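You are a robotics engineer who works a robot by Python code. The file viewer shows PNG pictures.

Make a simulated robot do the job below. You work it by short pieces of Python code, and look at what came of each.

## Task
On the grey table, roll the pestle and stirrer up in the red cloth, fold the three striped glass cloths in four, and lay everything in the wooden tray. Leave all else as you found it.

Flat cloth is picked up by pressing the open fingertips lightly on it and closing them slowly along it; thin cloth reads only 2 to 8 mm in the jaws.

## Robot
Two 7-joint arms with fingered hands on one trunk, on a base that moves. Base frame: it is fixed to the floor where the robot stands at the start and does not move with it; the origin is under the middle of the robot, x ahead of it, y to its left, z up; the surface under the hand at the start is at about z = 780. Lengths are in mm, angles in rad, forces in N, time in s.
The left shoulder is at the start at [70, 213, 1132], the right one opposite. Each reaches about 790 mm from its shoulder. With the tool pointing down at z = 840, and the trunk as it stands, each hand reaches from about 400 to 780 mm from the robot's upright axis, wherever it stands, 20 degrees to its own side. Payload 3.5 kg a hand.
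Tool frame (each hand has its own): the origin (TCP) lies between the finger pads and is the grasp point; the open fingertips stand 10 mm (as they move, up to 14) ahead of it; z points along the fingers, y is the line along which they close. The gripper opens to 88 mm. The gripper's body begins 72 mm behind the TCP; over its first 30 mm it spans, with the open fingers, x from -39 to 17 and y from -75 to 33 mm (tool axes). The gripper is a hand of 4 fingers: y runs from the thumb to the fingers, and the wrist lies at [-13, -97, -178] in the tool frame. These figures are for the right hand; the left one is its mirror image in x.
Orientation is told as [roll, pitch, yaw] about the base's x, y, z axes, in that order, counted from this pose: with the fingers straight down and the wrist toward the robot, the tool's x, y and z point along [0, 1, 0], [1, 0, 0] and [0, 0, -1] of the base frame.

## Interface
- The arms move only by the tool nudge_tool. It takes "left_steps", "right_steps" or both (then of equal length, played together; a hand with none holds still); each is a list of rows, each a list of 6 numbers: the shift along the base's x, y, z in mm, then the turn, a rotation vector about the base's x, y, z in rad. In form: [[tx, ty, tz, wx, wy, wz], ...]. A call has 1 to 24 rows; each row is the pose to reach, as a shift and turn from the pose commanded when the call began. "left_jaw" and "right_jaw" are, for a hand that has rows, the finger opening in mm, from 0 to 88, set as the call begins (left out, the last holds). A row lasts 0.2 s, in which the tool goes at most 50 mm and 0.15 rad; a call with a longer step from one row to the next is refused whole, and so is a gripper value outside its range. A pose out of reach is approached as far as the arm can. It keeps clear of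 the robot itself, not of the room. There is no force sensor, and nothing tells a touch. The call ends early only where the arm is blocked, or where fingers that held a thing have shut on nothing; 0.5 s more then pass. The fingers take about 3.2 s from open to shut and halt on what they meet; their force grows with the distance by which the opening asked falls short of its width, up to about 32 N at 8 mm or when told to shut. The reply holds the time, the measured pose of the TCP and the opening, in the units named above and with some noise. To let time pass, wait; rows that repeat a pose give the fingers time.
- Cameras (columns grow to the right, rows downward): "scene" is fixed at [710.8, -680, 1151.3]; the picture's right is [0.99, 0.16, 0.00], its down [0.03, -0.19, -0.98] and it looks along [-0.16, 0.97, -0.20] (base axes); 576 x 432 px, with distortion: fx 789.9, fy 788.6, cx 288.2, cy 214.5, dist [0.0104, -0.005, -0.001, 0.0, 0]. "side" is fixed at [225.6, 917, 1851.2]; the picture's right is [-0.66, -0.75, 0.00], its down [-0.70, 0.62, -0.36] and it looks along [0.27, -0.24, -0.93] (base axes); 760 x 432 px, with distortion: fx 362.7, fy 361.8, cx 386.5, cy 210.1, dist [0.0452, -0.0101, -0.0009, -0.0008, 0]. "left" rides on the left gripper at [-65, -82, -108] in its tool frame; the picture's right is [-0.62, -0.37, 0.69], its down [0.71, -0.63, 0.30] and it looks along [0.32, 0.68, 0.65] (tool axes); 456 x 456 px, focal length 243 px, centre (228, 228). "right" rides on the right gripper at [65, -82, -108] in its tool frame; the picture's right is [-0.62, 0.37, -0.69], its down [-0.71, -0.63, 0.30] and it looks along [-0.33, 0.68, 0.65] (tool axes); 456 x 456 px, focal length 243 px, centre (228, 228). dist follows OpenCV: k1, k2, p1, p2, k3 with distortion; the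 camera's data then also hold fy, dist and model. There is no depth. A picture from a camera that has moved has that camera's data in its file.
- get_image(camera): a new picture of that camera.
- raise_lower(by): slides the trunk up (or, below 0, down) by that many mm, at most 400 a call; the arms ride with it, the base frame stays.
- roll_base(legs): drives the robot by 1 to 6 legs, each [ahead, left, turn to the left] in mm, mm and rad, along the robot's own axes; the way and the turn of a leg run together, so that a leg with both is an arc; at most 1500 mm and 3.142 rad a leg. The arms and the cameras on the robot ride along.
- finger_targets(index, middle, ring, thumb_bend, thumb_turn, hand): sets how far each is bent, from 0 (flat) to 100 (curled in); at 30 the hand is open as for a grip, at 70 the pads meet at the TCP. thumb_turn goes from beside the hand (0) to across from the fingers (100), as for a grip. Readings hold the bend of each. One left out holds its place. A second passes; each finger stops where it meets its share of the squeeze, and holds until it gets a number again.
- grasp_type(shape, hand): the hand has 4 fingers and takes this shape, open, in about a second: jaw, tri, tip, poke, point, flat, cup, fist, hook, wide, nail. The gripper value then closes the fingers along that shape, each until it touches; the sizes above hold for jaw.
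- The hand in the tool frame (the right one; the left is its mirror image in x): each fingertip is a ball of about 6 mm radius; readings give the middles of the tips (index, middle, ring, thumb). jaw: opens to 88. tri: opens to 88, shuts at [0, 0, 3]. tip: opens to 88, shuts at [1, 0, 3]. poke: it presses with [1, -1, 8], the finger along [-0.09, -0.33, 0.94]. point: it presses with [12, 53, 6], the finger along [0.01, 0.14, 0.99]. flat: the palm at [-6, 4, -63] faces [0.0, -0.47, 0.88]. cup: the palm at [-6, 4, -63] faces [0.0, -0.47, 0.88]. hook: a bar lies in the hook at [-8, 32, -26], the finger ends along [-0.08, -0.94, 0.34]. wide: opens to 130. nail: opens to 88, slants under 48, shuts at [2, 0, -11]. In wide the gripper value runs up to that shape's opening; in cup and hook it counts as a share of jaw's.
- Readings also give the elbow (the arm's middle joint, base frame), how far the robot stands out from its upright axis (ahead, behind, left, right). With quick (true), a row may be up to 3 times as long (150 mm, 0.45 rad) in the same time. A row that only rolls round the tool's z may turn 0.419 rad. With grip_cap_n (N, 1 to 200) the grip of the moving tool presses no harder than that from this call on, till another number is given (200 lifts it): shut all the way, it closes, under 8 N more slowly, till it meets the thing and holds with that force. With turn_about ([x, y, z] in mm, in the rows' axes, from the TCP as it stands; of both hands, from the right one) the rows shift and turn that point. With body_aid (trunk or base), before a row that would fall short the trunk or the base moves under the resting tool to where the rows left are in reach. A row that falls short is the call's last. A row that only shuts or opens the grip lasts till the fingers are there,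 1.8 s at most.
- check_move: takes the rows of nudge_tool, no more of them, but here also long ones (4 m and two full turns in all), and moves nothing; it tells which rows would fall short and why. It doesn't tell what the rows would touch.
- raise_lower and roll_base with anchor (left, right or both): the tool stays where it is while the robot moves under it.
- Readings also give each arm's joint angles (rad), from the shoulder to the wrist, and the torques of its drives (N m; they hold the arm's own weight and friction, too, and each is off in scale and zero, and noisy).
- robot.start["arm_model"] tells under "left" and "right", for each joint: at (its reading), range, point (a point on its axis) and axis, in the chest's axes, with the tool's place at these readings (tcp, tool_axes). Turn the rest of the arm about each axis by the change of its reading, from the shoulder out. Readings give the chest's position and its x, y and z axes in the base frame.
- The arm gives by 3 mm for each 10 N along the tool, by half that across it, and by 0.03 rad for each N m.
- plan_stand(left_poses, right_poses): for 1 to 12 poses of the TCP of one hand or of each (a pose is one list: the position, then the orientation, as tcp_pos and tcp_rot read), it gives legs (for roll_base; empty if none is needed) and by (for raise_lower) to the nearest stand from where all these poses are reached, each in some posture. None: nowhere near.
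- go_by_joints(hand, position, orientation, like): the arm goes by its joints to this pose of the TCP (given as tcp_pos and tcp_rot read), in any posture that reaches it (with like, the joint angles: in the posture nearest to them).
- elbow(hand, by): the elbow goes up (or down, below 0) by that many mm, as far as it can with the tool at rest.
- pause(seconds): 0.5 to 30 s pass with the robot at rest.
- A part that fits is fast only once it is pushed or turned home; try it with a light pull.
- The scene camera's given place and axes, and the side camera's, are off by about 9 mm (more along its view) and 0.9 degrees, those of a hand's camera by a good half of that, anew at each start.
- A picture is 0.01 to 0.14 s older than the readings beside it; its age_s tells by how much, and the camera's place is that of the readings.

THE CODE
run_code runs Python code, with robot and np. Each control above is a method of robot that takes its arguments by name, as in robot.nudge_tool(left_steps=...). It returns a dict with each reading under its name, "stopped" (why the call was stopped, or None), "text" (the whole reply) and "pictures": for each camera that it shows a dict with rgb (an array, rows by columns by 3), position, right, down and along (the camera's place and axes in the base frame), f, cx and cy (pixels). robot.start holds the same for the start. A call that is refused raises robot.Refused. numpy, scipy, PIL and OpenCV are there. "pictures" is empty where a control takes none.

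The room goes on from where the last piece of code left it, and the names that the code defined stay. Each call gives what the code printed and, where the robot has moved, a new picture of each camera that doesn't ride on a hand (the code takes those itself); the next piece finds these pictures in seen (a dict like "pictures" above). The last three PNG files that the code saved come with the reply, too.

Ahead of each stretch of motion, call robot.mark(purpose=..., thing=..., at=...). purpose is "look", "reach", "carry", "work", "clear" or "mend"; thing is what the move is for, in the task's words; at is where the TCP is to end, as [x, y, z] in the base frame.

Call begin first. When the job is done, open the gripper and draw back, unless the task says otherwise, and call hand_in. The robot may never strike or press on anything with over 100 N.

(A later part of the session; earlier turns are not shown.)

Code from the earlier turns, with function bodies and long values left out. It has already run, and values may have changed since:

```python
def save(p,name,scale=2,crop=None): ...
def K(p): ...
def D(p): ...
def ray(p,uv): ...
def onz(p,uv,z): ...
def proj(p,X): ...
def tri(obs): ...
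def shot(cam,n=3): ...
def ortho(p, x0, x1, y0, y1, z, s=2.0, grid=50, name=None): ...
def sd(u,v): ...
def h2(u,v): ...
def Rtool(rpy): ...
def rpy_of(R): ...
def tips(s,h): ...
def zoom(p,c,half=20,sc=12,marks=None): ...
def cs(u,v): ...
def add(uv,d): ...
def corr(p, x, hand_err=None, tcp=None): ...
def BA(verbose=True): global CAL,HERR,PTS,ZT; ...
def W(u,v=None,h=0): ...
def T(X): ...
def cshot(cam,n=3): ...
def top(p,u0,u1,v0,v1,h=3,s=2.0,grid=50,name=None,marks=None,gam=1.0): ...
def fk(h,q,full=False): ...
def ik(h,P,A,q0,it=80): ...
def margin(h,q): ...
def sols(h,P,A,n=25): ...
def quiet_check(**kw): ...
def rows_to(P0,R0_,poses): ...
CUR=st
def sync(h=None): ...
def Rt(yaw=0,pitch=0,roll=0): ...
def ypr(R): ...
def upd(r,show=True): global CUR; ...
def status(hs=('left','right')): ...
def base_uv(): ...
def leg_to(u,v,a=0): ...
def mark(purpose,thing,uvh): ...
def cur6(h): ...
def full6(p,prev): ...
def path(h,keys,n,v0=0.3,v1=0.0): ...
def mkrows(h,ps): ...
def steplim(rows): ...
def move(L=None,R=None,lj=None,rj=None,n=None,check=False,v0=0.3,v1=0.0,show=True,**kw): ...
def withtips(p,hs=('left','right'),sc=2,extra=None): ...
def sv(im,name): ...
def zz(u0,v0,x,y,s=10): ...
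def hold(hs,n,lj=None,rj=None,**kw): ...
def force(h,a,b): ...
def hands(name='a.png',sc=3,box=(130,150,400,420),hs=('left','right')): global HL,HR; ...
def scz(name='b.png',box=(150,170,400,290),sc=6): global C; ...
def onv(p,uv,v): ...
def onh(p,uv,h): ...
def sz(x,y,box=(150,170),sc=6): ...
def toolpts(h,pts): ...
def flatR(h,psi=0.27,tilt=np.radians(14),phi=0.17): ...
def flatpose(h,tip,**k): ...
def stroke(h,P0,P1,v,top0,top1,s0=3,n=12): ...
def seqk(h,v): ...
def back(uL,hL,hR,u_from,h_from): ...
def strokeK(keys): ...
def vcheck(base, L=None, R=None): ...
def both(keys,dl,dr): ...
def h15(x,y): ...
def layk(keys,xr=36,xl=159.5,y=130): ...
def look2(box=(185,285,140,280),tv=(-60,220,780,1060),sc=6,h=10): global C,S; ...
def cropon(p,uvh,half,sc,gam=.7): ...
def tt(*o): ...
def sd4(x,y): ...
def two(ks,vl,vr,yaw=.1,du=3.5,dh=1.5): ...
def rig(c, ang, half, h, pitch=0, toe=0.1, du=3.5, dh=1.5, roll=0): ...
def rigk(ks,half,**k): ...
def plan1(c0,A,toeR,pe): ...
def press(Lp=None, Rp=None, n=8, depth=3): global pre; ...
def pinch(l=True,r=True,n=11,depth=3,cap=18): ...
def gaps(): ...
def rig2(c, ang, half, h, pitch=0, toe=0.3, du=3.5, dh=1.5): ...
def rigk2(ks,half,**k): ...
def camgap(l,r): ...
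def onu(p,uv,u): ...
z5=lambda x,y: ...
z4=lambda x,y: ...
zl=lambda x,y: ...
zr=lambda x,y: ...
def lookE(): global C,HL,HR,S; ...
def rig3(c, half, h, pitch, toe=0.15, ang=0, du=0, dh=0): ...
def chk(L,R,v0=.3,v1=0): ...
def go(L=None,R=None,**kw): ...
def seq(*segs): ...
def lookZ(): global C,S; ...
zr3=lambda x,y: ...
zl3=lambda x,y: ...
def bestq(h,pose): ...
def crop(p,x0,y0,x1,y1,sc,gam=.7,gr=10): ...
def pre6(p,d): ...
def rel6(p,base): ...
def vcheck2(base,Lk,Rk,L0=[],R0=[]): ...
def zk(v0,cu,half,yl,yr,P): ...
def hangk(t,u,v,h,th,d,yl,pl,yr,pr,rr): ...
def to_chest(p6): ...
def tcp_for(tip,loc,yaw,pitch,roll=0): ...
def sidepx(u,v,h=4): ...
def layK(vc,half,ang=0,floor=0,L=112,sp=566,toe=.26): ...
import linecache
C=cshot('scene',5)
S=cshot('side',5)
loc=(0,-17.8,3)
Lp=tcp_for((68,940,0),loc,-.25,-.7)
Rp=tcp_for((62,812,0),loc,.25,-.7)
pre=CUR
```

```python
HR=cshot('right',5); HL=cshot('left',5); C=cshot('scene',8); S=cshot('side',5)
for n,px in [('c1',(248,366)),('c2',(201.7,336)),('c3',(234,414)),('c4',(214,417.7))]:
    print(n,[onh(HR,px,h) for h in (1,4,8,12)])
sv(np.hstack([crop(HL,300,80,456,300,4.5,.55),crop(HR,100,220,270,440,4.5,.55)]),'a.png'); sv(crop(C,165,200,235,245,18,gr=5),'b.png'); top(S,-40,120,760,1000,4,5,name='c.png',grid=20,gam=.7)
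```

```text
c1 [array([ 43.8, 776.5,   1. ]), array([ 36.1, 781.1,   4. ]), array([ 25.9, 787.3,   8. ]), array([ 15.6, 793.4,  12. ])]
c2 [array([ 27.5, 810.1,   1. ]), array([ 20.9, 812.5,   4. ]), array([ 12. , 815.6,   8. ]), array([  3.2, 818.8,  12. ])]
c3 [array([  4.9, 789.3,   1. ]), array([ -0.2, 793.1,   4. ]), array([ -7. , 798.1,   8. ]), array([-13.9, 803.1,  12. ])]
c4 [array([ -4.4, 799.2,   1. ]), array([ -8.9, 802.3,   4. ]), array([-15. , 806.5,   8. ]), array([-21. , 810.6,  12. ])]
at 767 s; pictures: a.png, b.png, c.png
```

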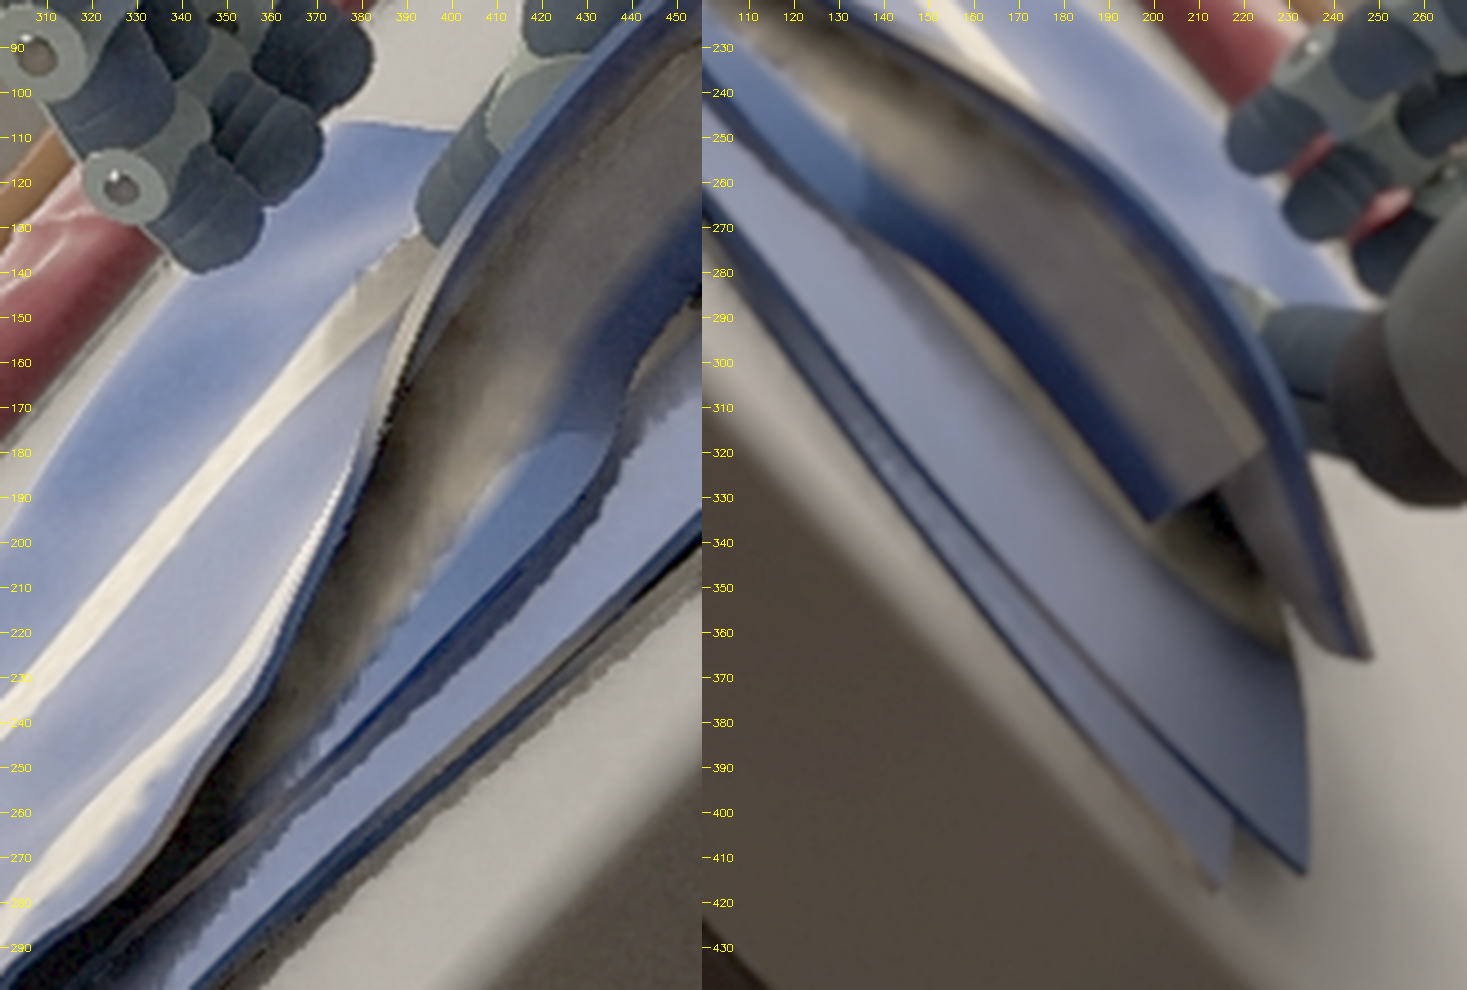

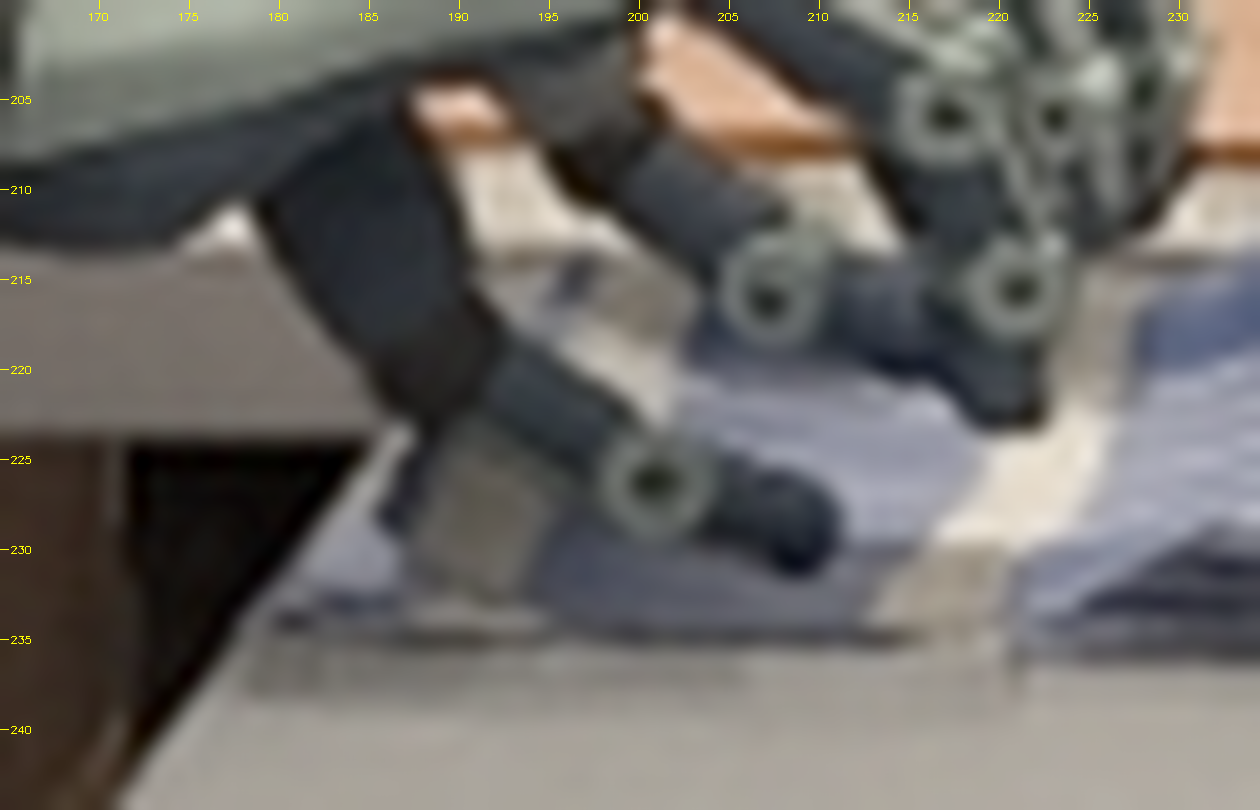

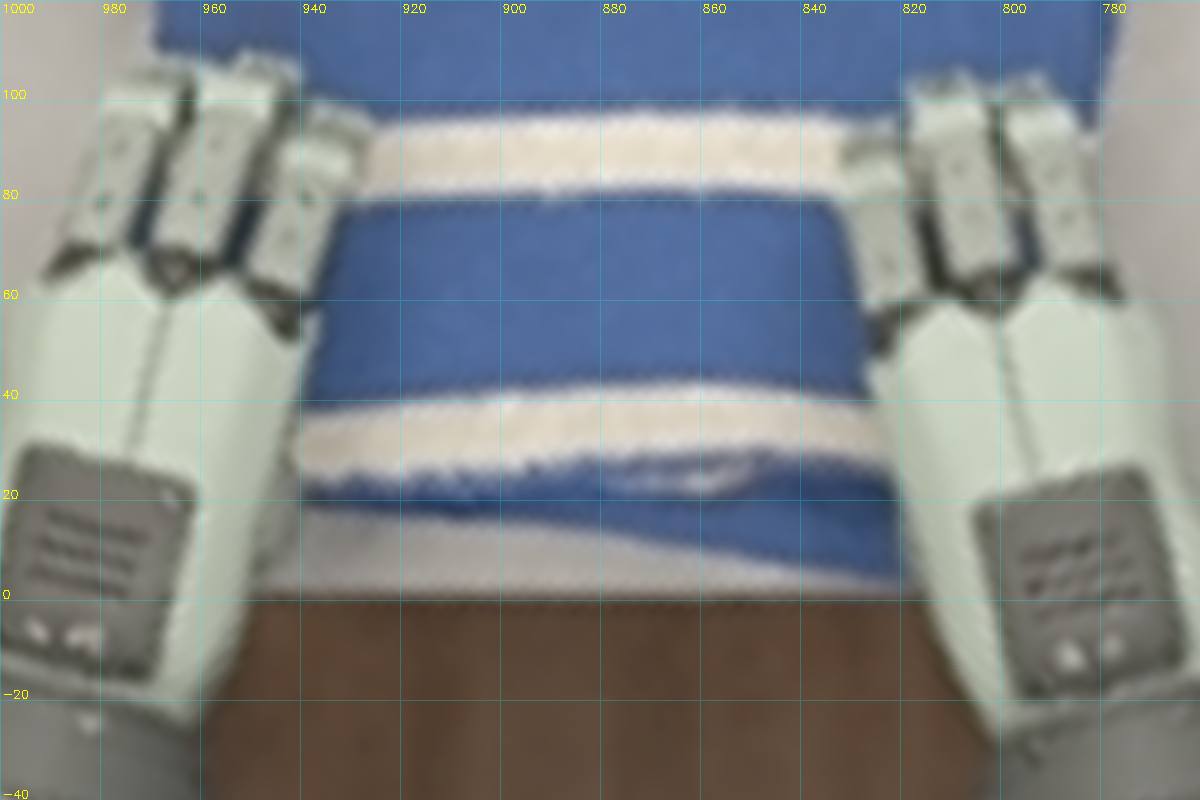

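```python
mark('work','blue striped glass cloth',(34,815,13))
go([(10,(Lp[0]-47,Lp[1]))],[(10,(Rp[0]-39,Rp[1]))])
for h in('left','right'): print(force(h,pre,CUR)[0],T(tips(CUR,h)).round(1)[3],CUR[h+'_fingertips'][3])
hands(sc=3,box=(156,156,456,456)); C=cshot('scene',6); S=cshot('side',5)
sv(crop(C,150,200,220,250,18,gr=5),'b.png'); top(S,-60,120,760,1000,4,5,name='c.png',grid=20,gam=.7)
```

```text
t769.5 L uvh [ 32.1 937.   19.7] err [-0.2 -0.1  4.7] ypr [-0.24 -0.7  -0.01] open 23.8 q [ 0.55  0.54  1.76  1.62 -0.73  0.5  -2.43] tiph [28.2 28.4 31.2  7.1]
t769.5 R uvh [ 35.1 815.2  19.9] err [0.8 0.3 6.9] ypr [ 0.24 -0.71  0.01] open 23.8 q [ 0.55  0.52  1.77  1.6  -0.74  0.5  -2.44] tiph [28.5 28.8 29.7  7.2]
[ 5.2 -0.6  7.6] [ 21.1 939.5   7.1] [-0.2, -16.8, 2.3]
[ 7.9  1.9 10.4] [ 24.2 812.8   7.2] [0.3, -16.7, 2.4]
at 770 s; pictures: scene, side, a.png, b.png, c.png
```

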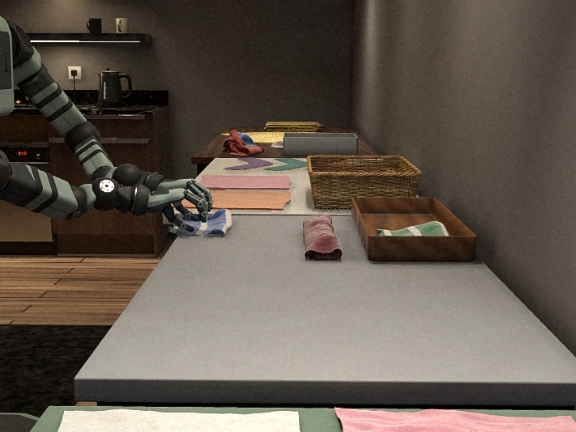

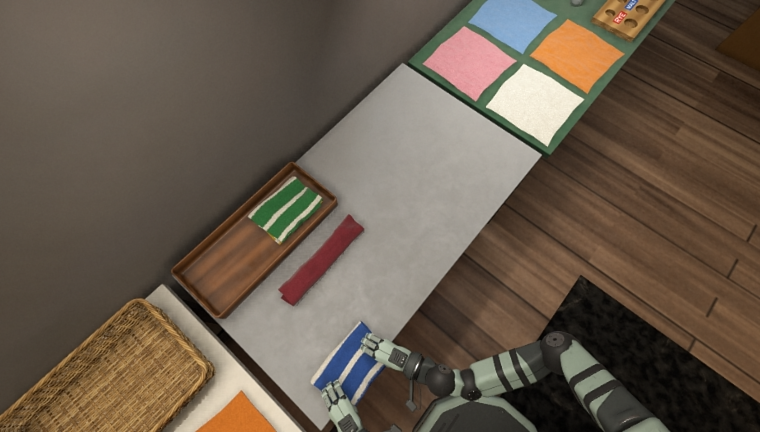

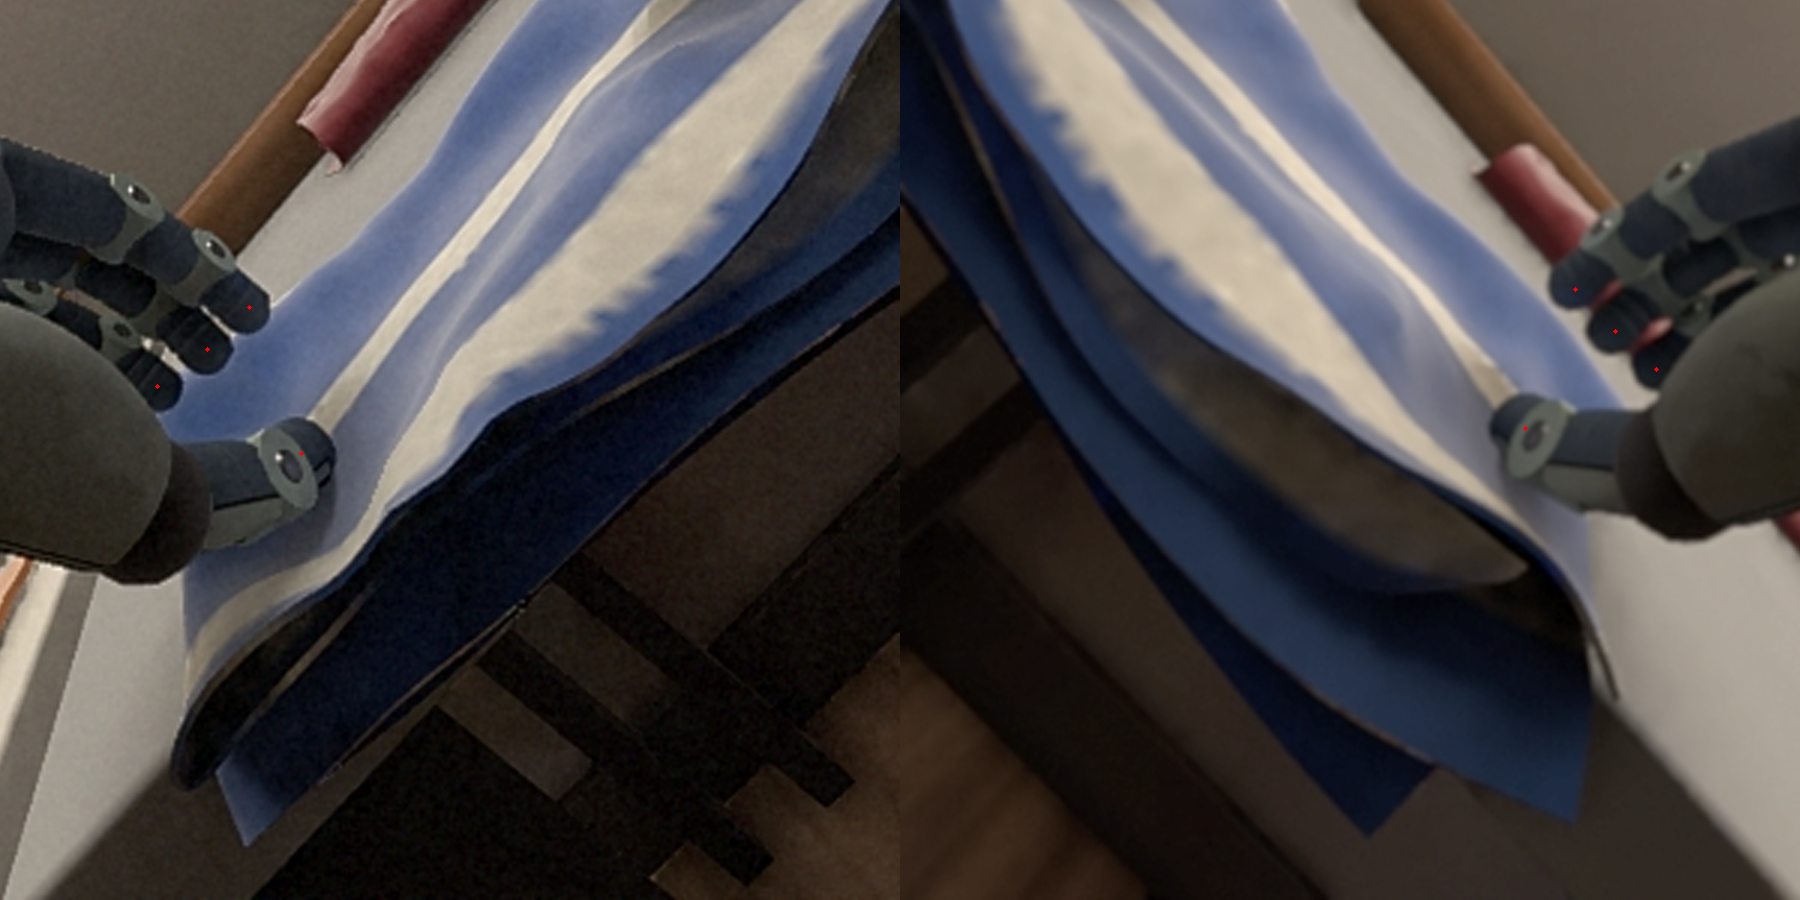

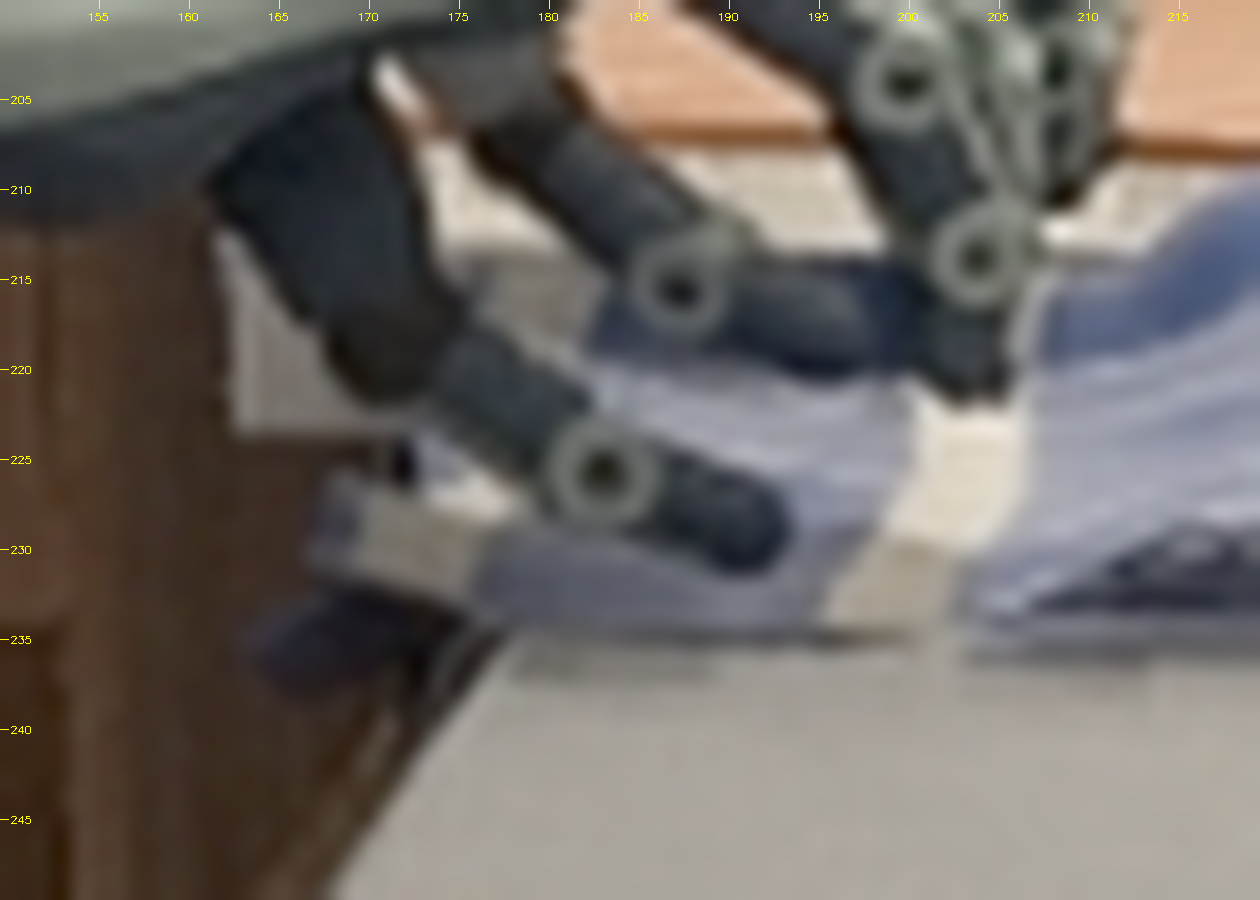

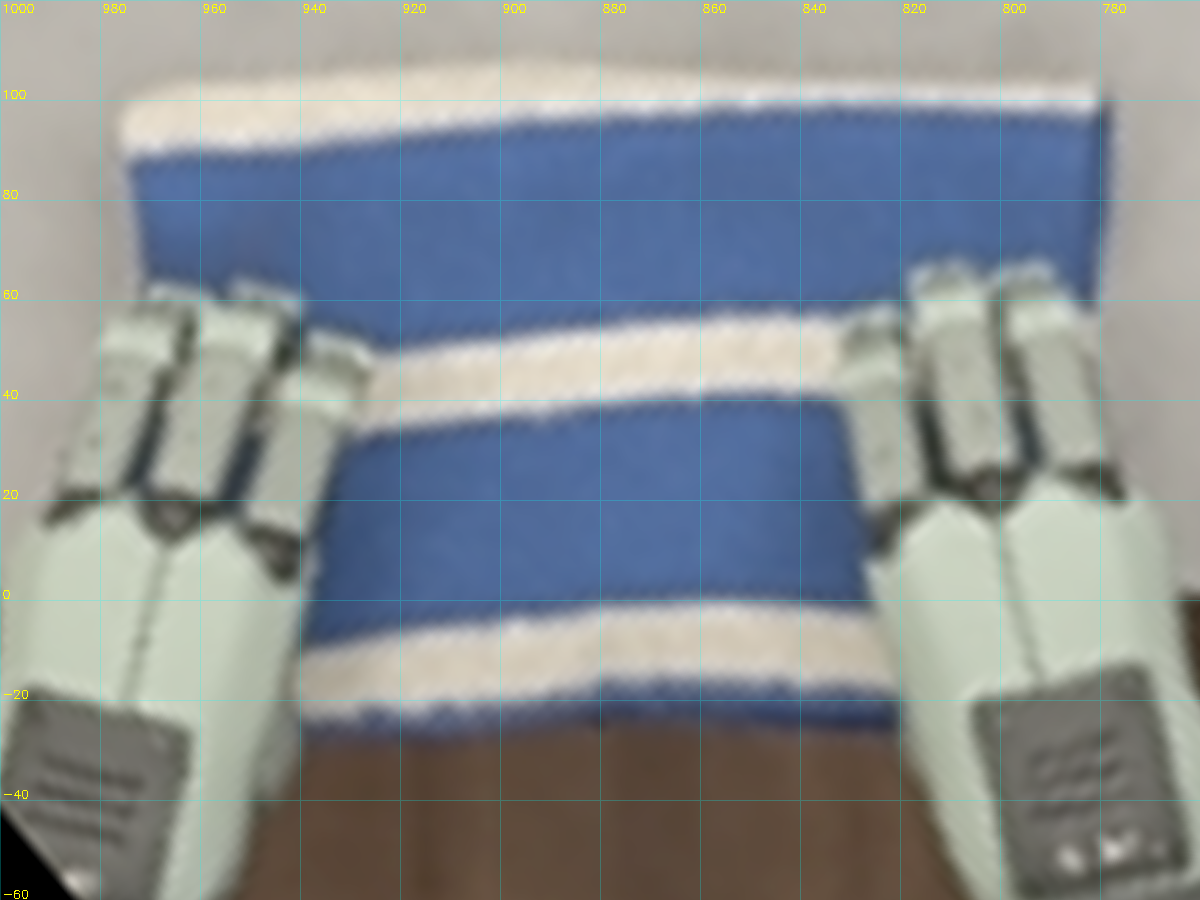

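```python
print(onv(HR,(156,434),802),onv(HR,(225,429.7),791),onv(HR,(208,346),812))
mark('reach','blue striped glass cloth',(-3,822,-4))
go(None,[(4,(34,815,40)),(9,(-15,813,58,.24,-.9,0))],v1=.8,show=False)
go(None,[(5,(-62,812,40,.22,-1.15,0)),(11,(-70,812,-4,.2,-1.27,0))],rj=60,v0=.8)
HR=cshot('right',4); HL=cshot('left',3); C=cshot('scene',6)
sv(np.hstack([crop(HL,236,100,456,400,3,gam=.45,gr=20),crop(dict(rgb=withtips(HR,['right'],1)),0,100,300,400,3,gam=.45,gr=20)]),'a.png'); sv(crop(C,130,200,220,260,14,gr=5),'b.png'); print(T(tips(CUR,'right')).round(1))
```

```text
[-31.8 802.  -20.7] [-36.4 791.    1.5] [-25.8 812.   11.4]
t775.6 R uvh [-71.  811.9  -5.4] err [-1.  -0.1 -1.4] ypr [ 0.19 -1.27  0.01] open 62.4 q [ 0.13  0.23  1.86  1.12 -1.31 -0.43 -2.42] tiph [ 28.1  28.1  28.9 -41.9]
[[-57.9 819.   28.1]
 [-55.6 805.6  28.1]
 [-55.9 791.7  28.9]
 [-79.1 810.1 -41.9]]
at 776 s; pictures: scene, side, a.png, b.png
```

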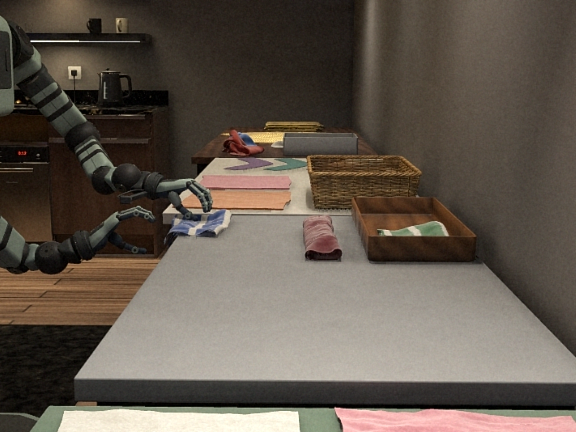

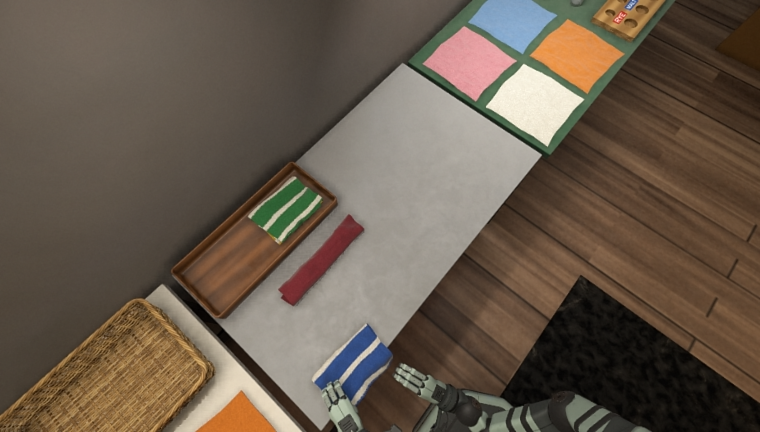

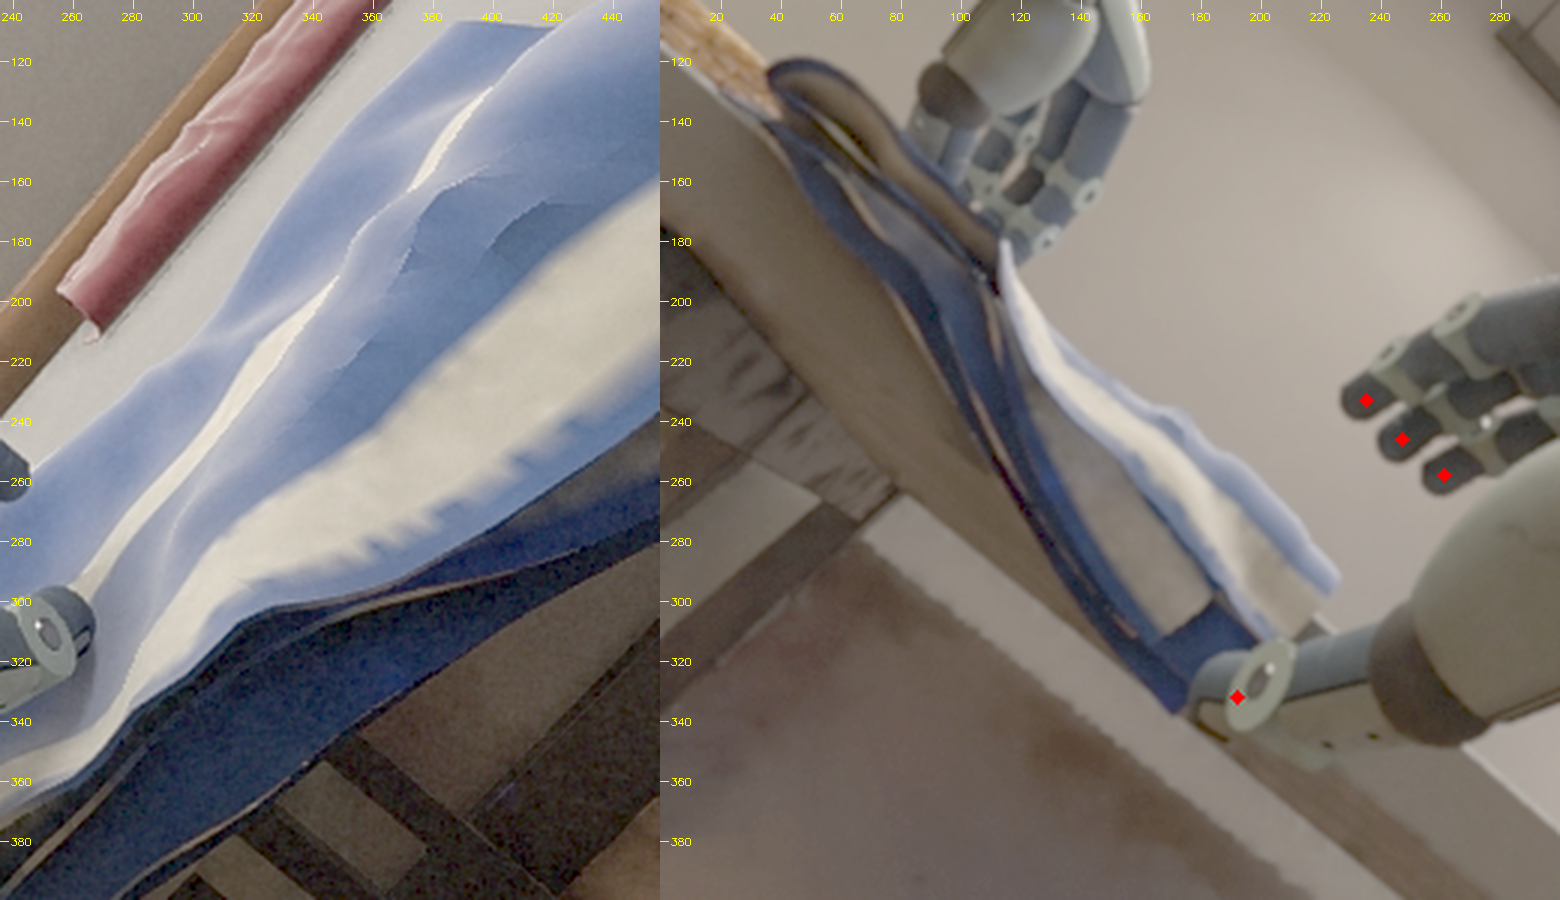

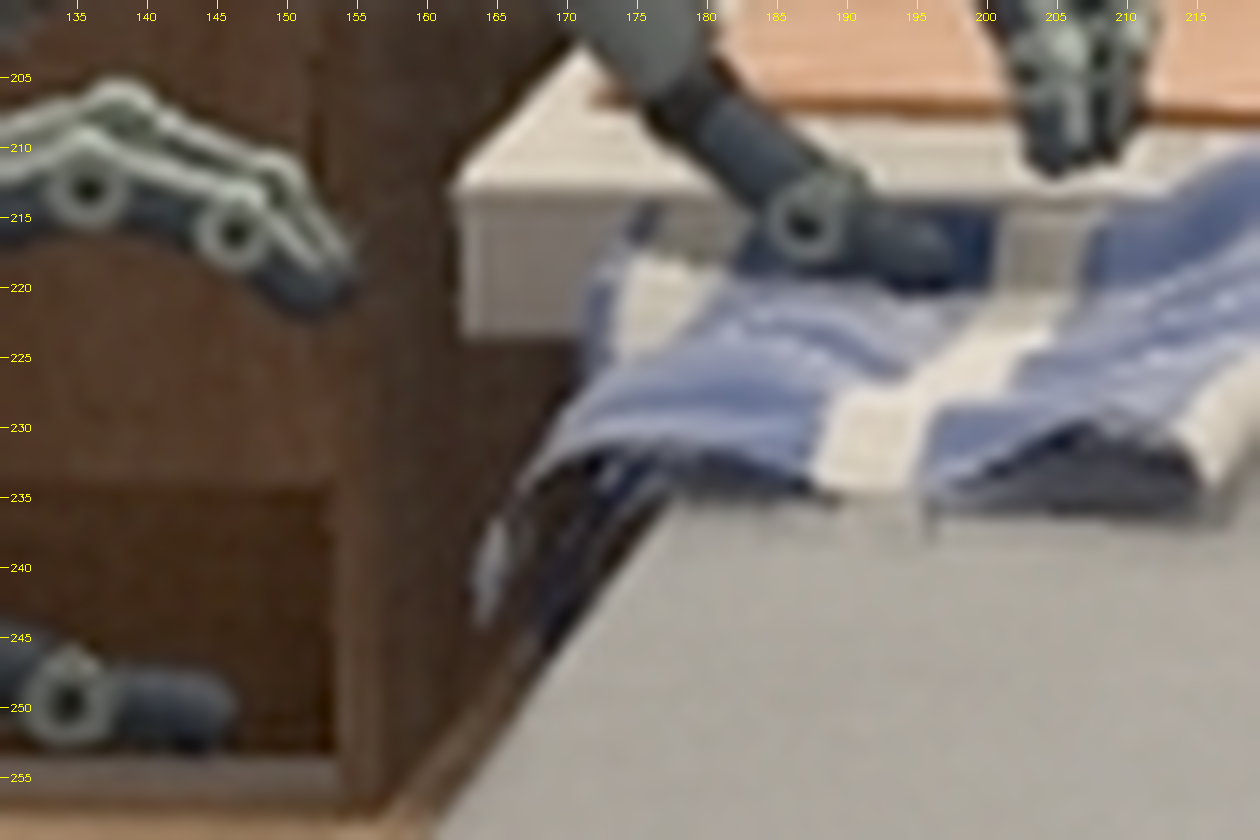

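```python
HR=cshot('right',6); C=cshot('scene',8); S=cshot('side',4)
for px,vs in [((171,337),(790,800,810)),((167,314),(805,815)),((156,310),(820,830,840)),((140,295),(830,845)),((120,265),(860,870))]:
    print(px,[onv(HR,px,v) for v in vs],[onu(HR,px,u) for u in(-15,-25)])
print([onv(C,px,v) for px,v in [((164,244),785),((168,246),790),((165,252),800)]])
sv(crop(HR,90,210,250,370,7,gam=.45,gr=10),'a.png'); sv(crop(C,150,220,190,265,22,gam=.45,gr=5),'b.png'); top(S,-80,120,760,1000,4,4.5,name='c.png',grid=20,gam=.7)
```

```text
(171, 337) [array([ 25.8, 790. , -48. ]), array([-12.4, 800. , -48.6]), array([-50.7, 810. , -49.2])] [array([-15. , 800.7, -48.7]), array([-25. , 803.3, -48.8])]
(167, 314) [array([ 29.4, 805. , -35.3]), array([-22. , 815. , -38.8])] [array([-15. , 813.6, -38.3]), array([-25. , 815.6, -39. ])]
(156, 310) [array([ -1.8, 820. , -40.2]), array([-67.8, 830. , -43.8]), array([-133.8,  840. ,  -47.4])] [array([-15., 822., -41.]), array([-25. , 823.5, -41.5])]
(140, 295) [array([104. , 830. , -32.8]), array([-115.6,  845. ,  -46. ])] [array([-15. , 838.1, -39.9]), array([-25. , 838.8, -40.5])]
(120, 265) [array([-69.7, 860. , -38.2]), array([ 91.6, 870. , -22.6])] [array([-15. , 863.4, -32.9]), array([-25. , 862.8, -33.9])]
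[array([-26.7, 785. , -17.9]), array([-19.2, 790. , -23.3]), array([-27.6, 800. , -38.8])]
at 776 s; pictures: a.png, b.png, c.png
```

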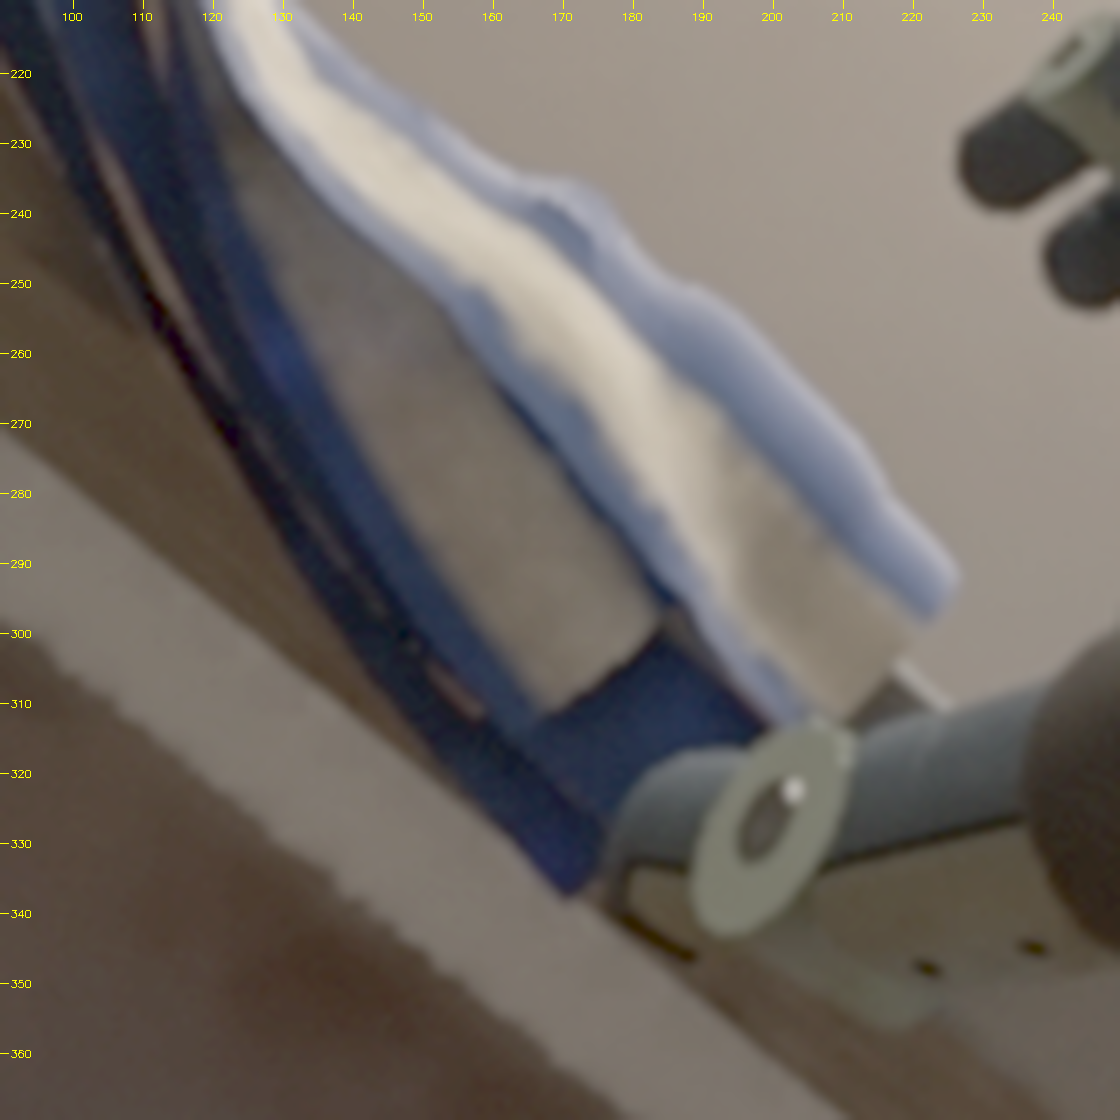

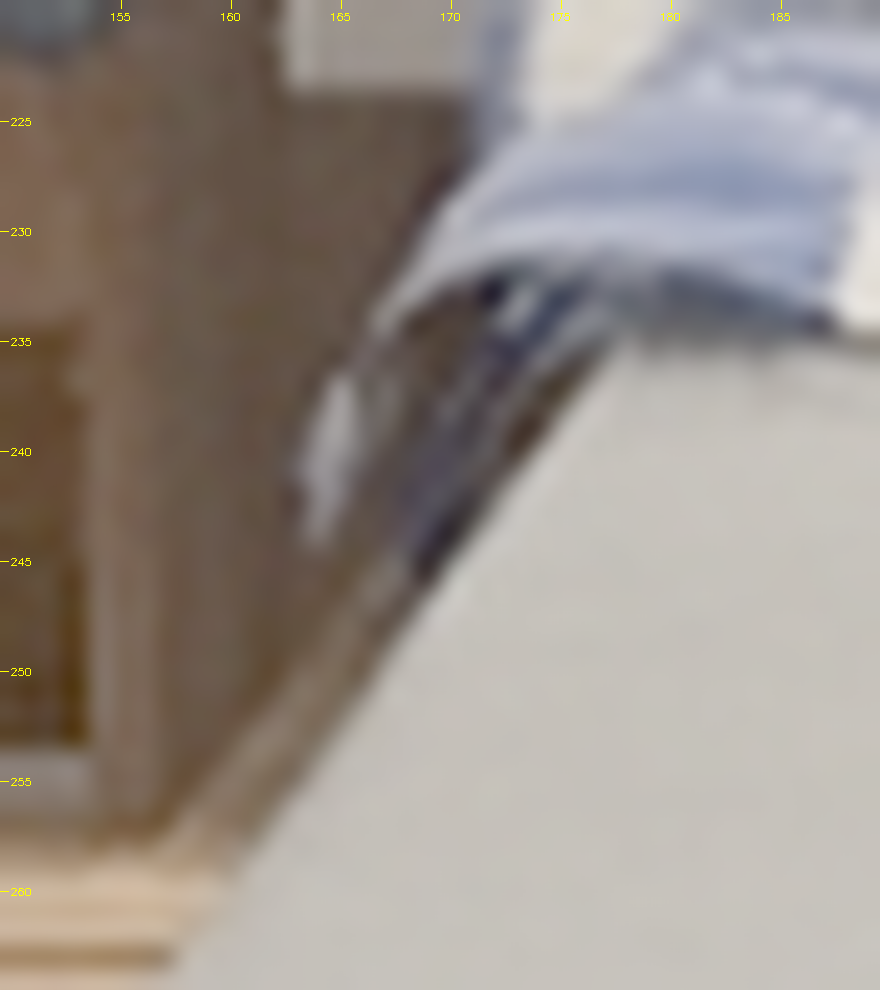

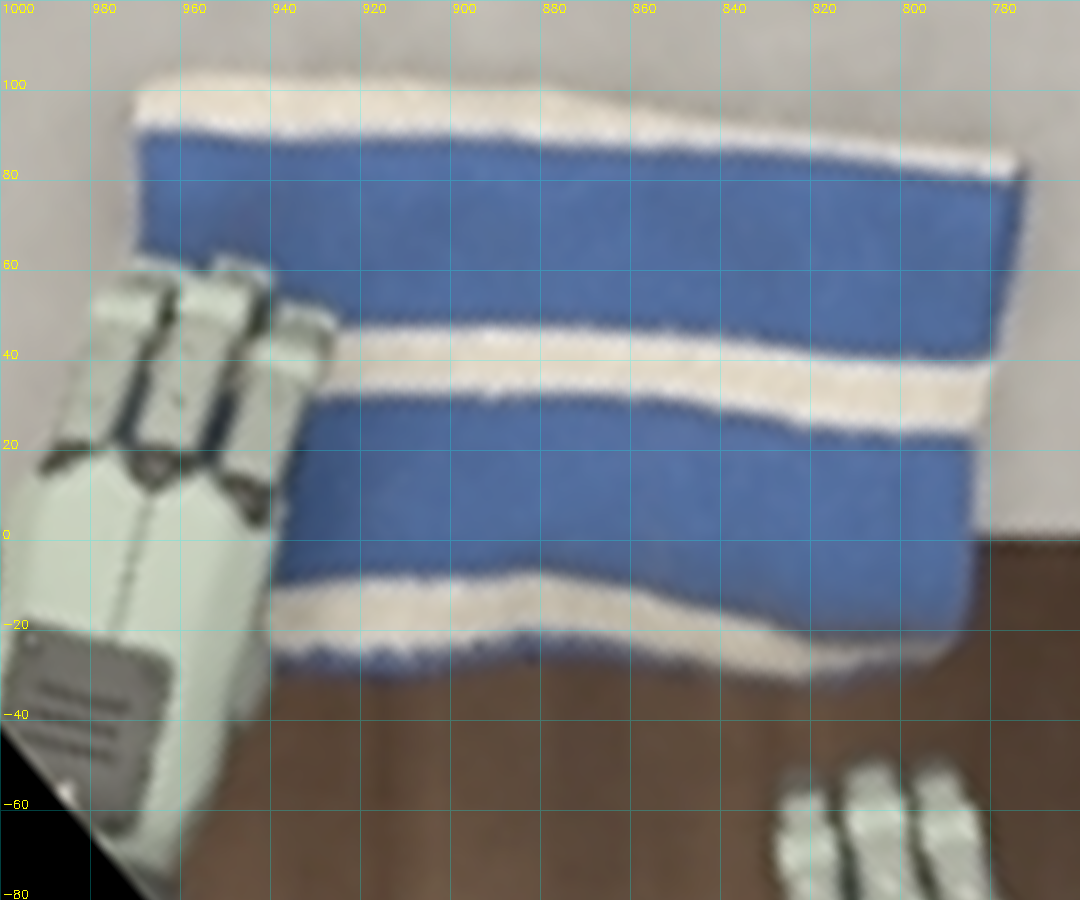

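```python
Rk=[(6,(-50,820,-13)),(14,(10,826,-13))]; print(camgap(cur6('left'),full6(Rk[-1][1],cur6('right'))))
mark('reach','blue striped glass cloth',(10,826,-13))
go(None,Rk,rj=80); print(T(tips(CUR,'right')).round(1))
HR=cshot('right',4); C=cshot('scene',6)
sv(crop(dict(rgb=withtips(HR,['right'],1)),60,180,300,420,4.5,gam=.45,gr=20),'a.png'); sv(crop(C,130,200,220,270,13,gam=.5,gr=5),'b.png')
```

```text
113.5
t778.7 R uvh [  9.2 826.5 -13.9] err [-0.8  0.5 -0.9] ypr [ 0.18 -1.28  0.03] open 80.9 q [ 0.28 -0.01  2.09  0.68 -1.16 -0.59 -2.29] tiph [ 29.4  29.   29.9 -58.9]
[[ 23.8 835.   29.4]
 [ 27.5 820.6  29. ]
 [ 26.9 806.4  29.9]
 [ -2.3 825.  -58.9]]
at 779 s; pictures: scene, side, a.png, b.png
```

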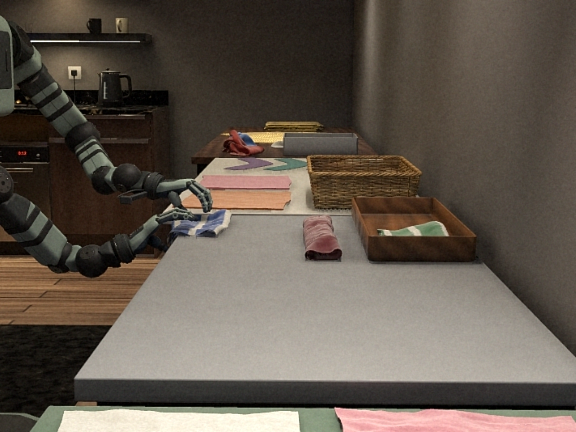

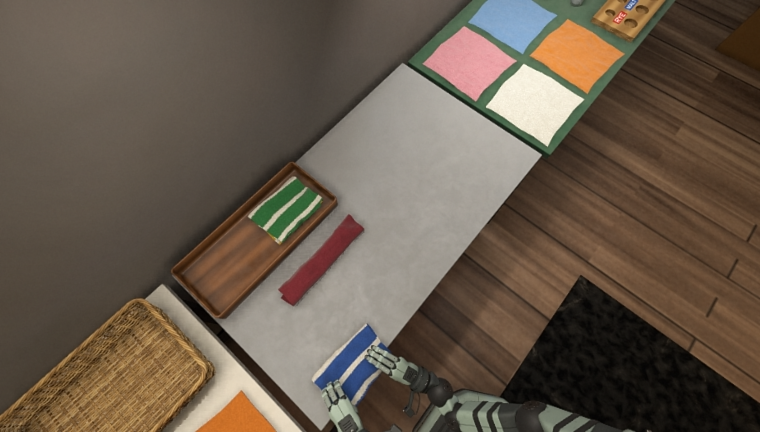

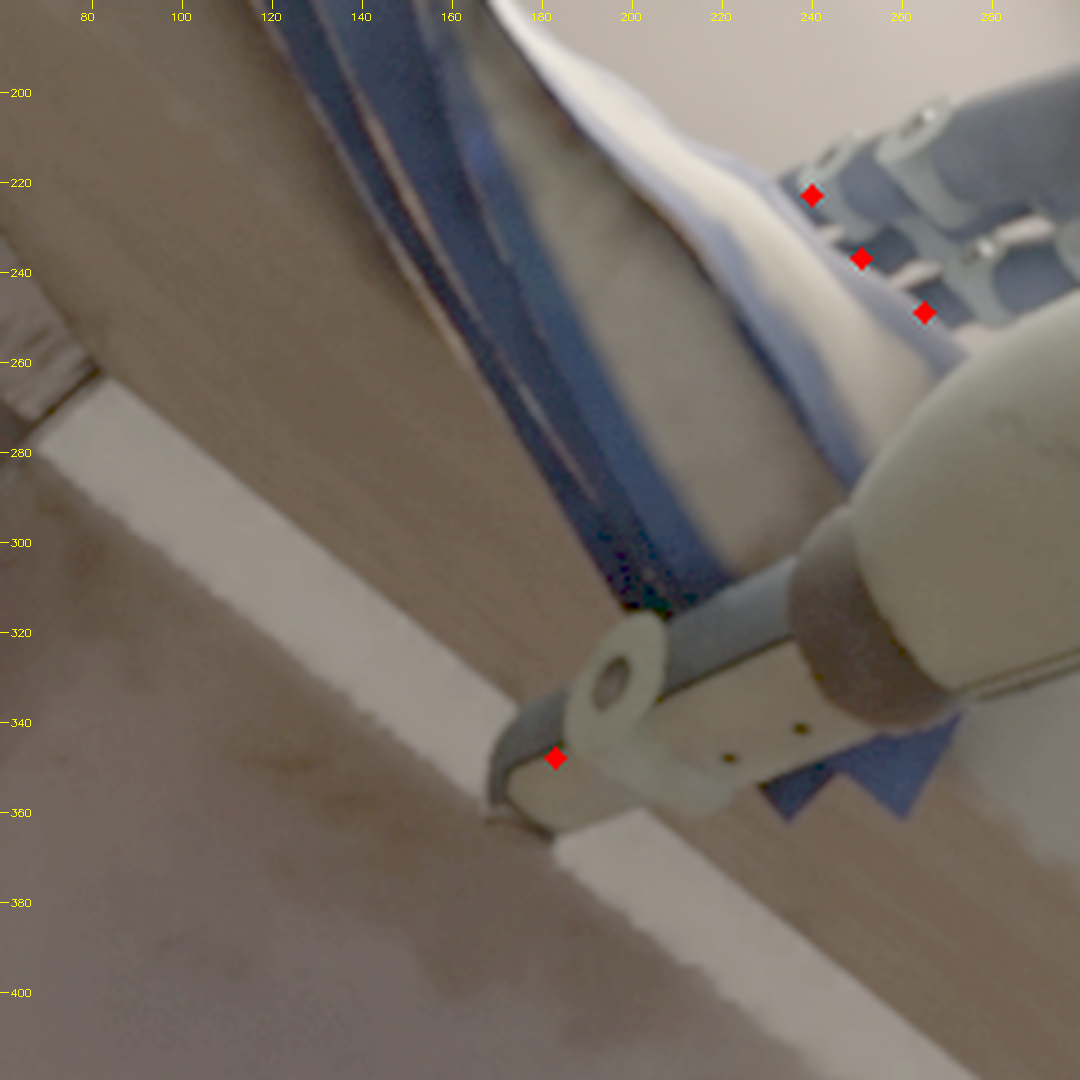

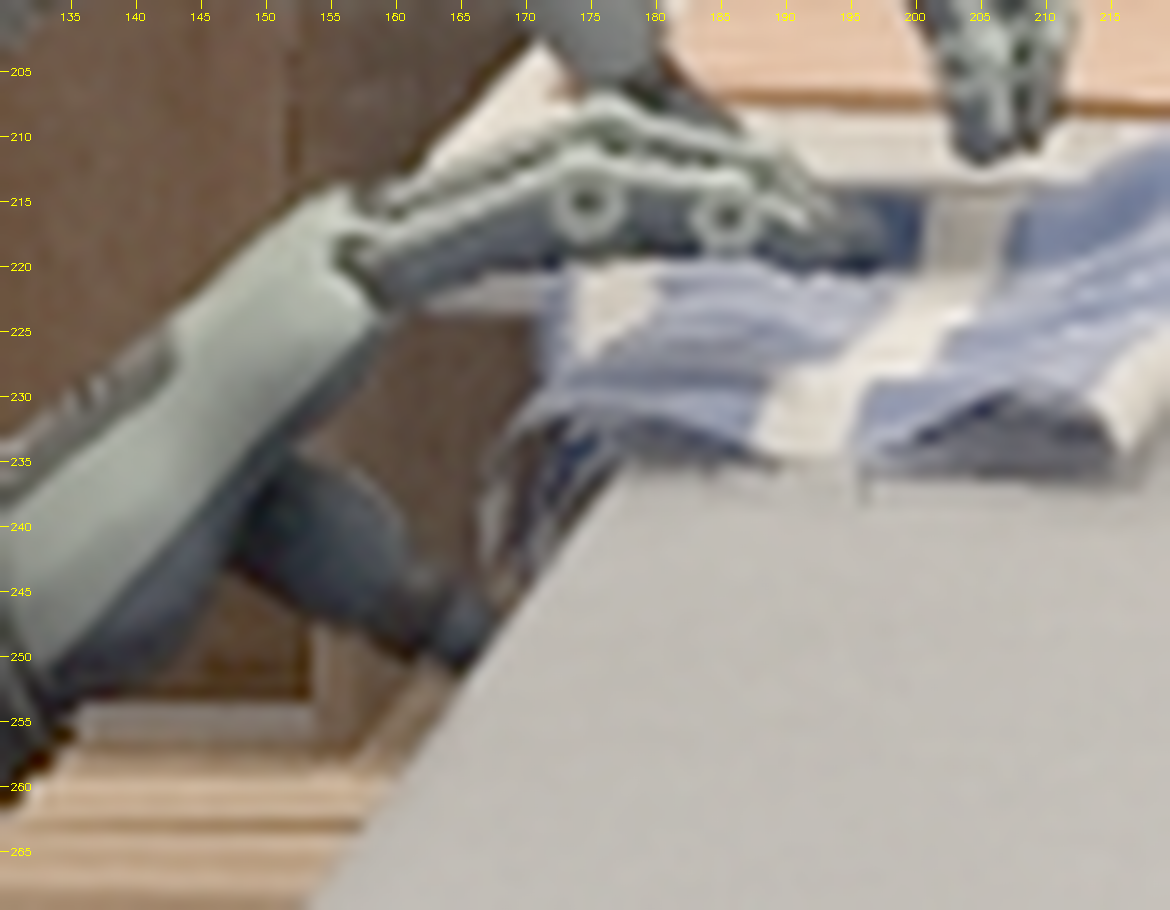

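```python
go(None,[(3,(-4,826,-10)),(7,(-16,826,-2))],rj=48,v0=1,v1=.3); print(T(tips(CUR,'right')).round(1))
HR=cshot('right',4); C=cshot('scene',6)
sv(crop(dict(rgb=withtips(HR,['right'],1)),60,160,300,400,4.5,gam=.45,gr=20),'a.png'); sv(crop(C,130,200,220,270,13,gam=.5,gr=5),'b.png')
```

```text
t780.5 R uvh [-17.  825.7  -3.4] err [-1.  -0.3 -1.4] ypr [ 0.18 -1.28  0.02] open 47.9 q [ 0.23  0.12  1.95  0.92 -1.22 -0.46 -2.37] tiph [ 23.6  24.5  25.1 -33.6]
[[ -5.7 833.   23.6]
 [ -3.8 818.7  24.5]
 [ -4.1 805.2  25.1]
 [-22.8 825.2 -33.6]]
at 781 s; pictures: scene, side, a.png, b.png
```

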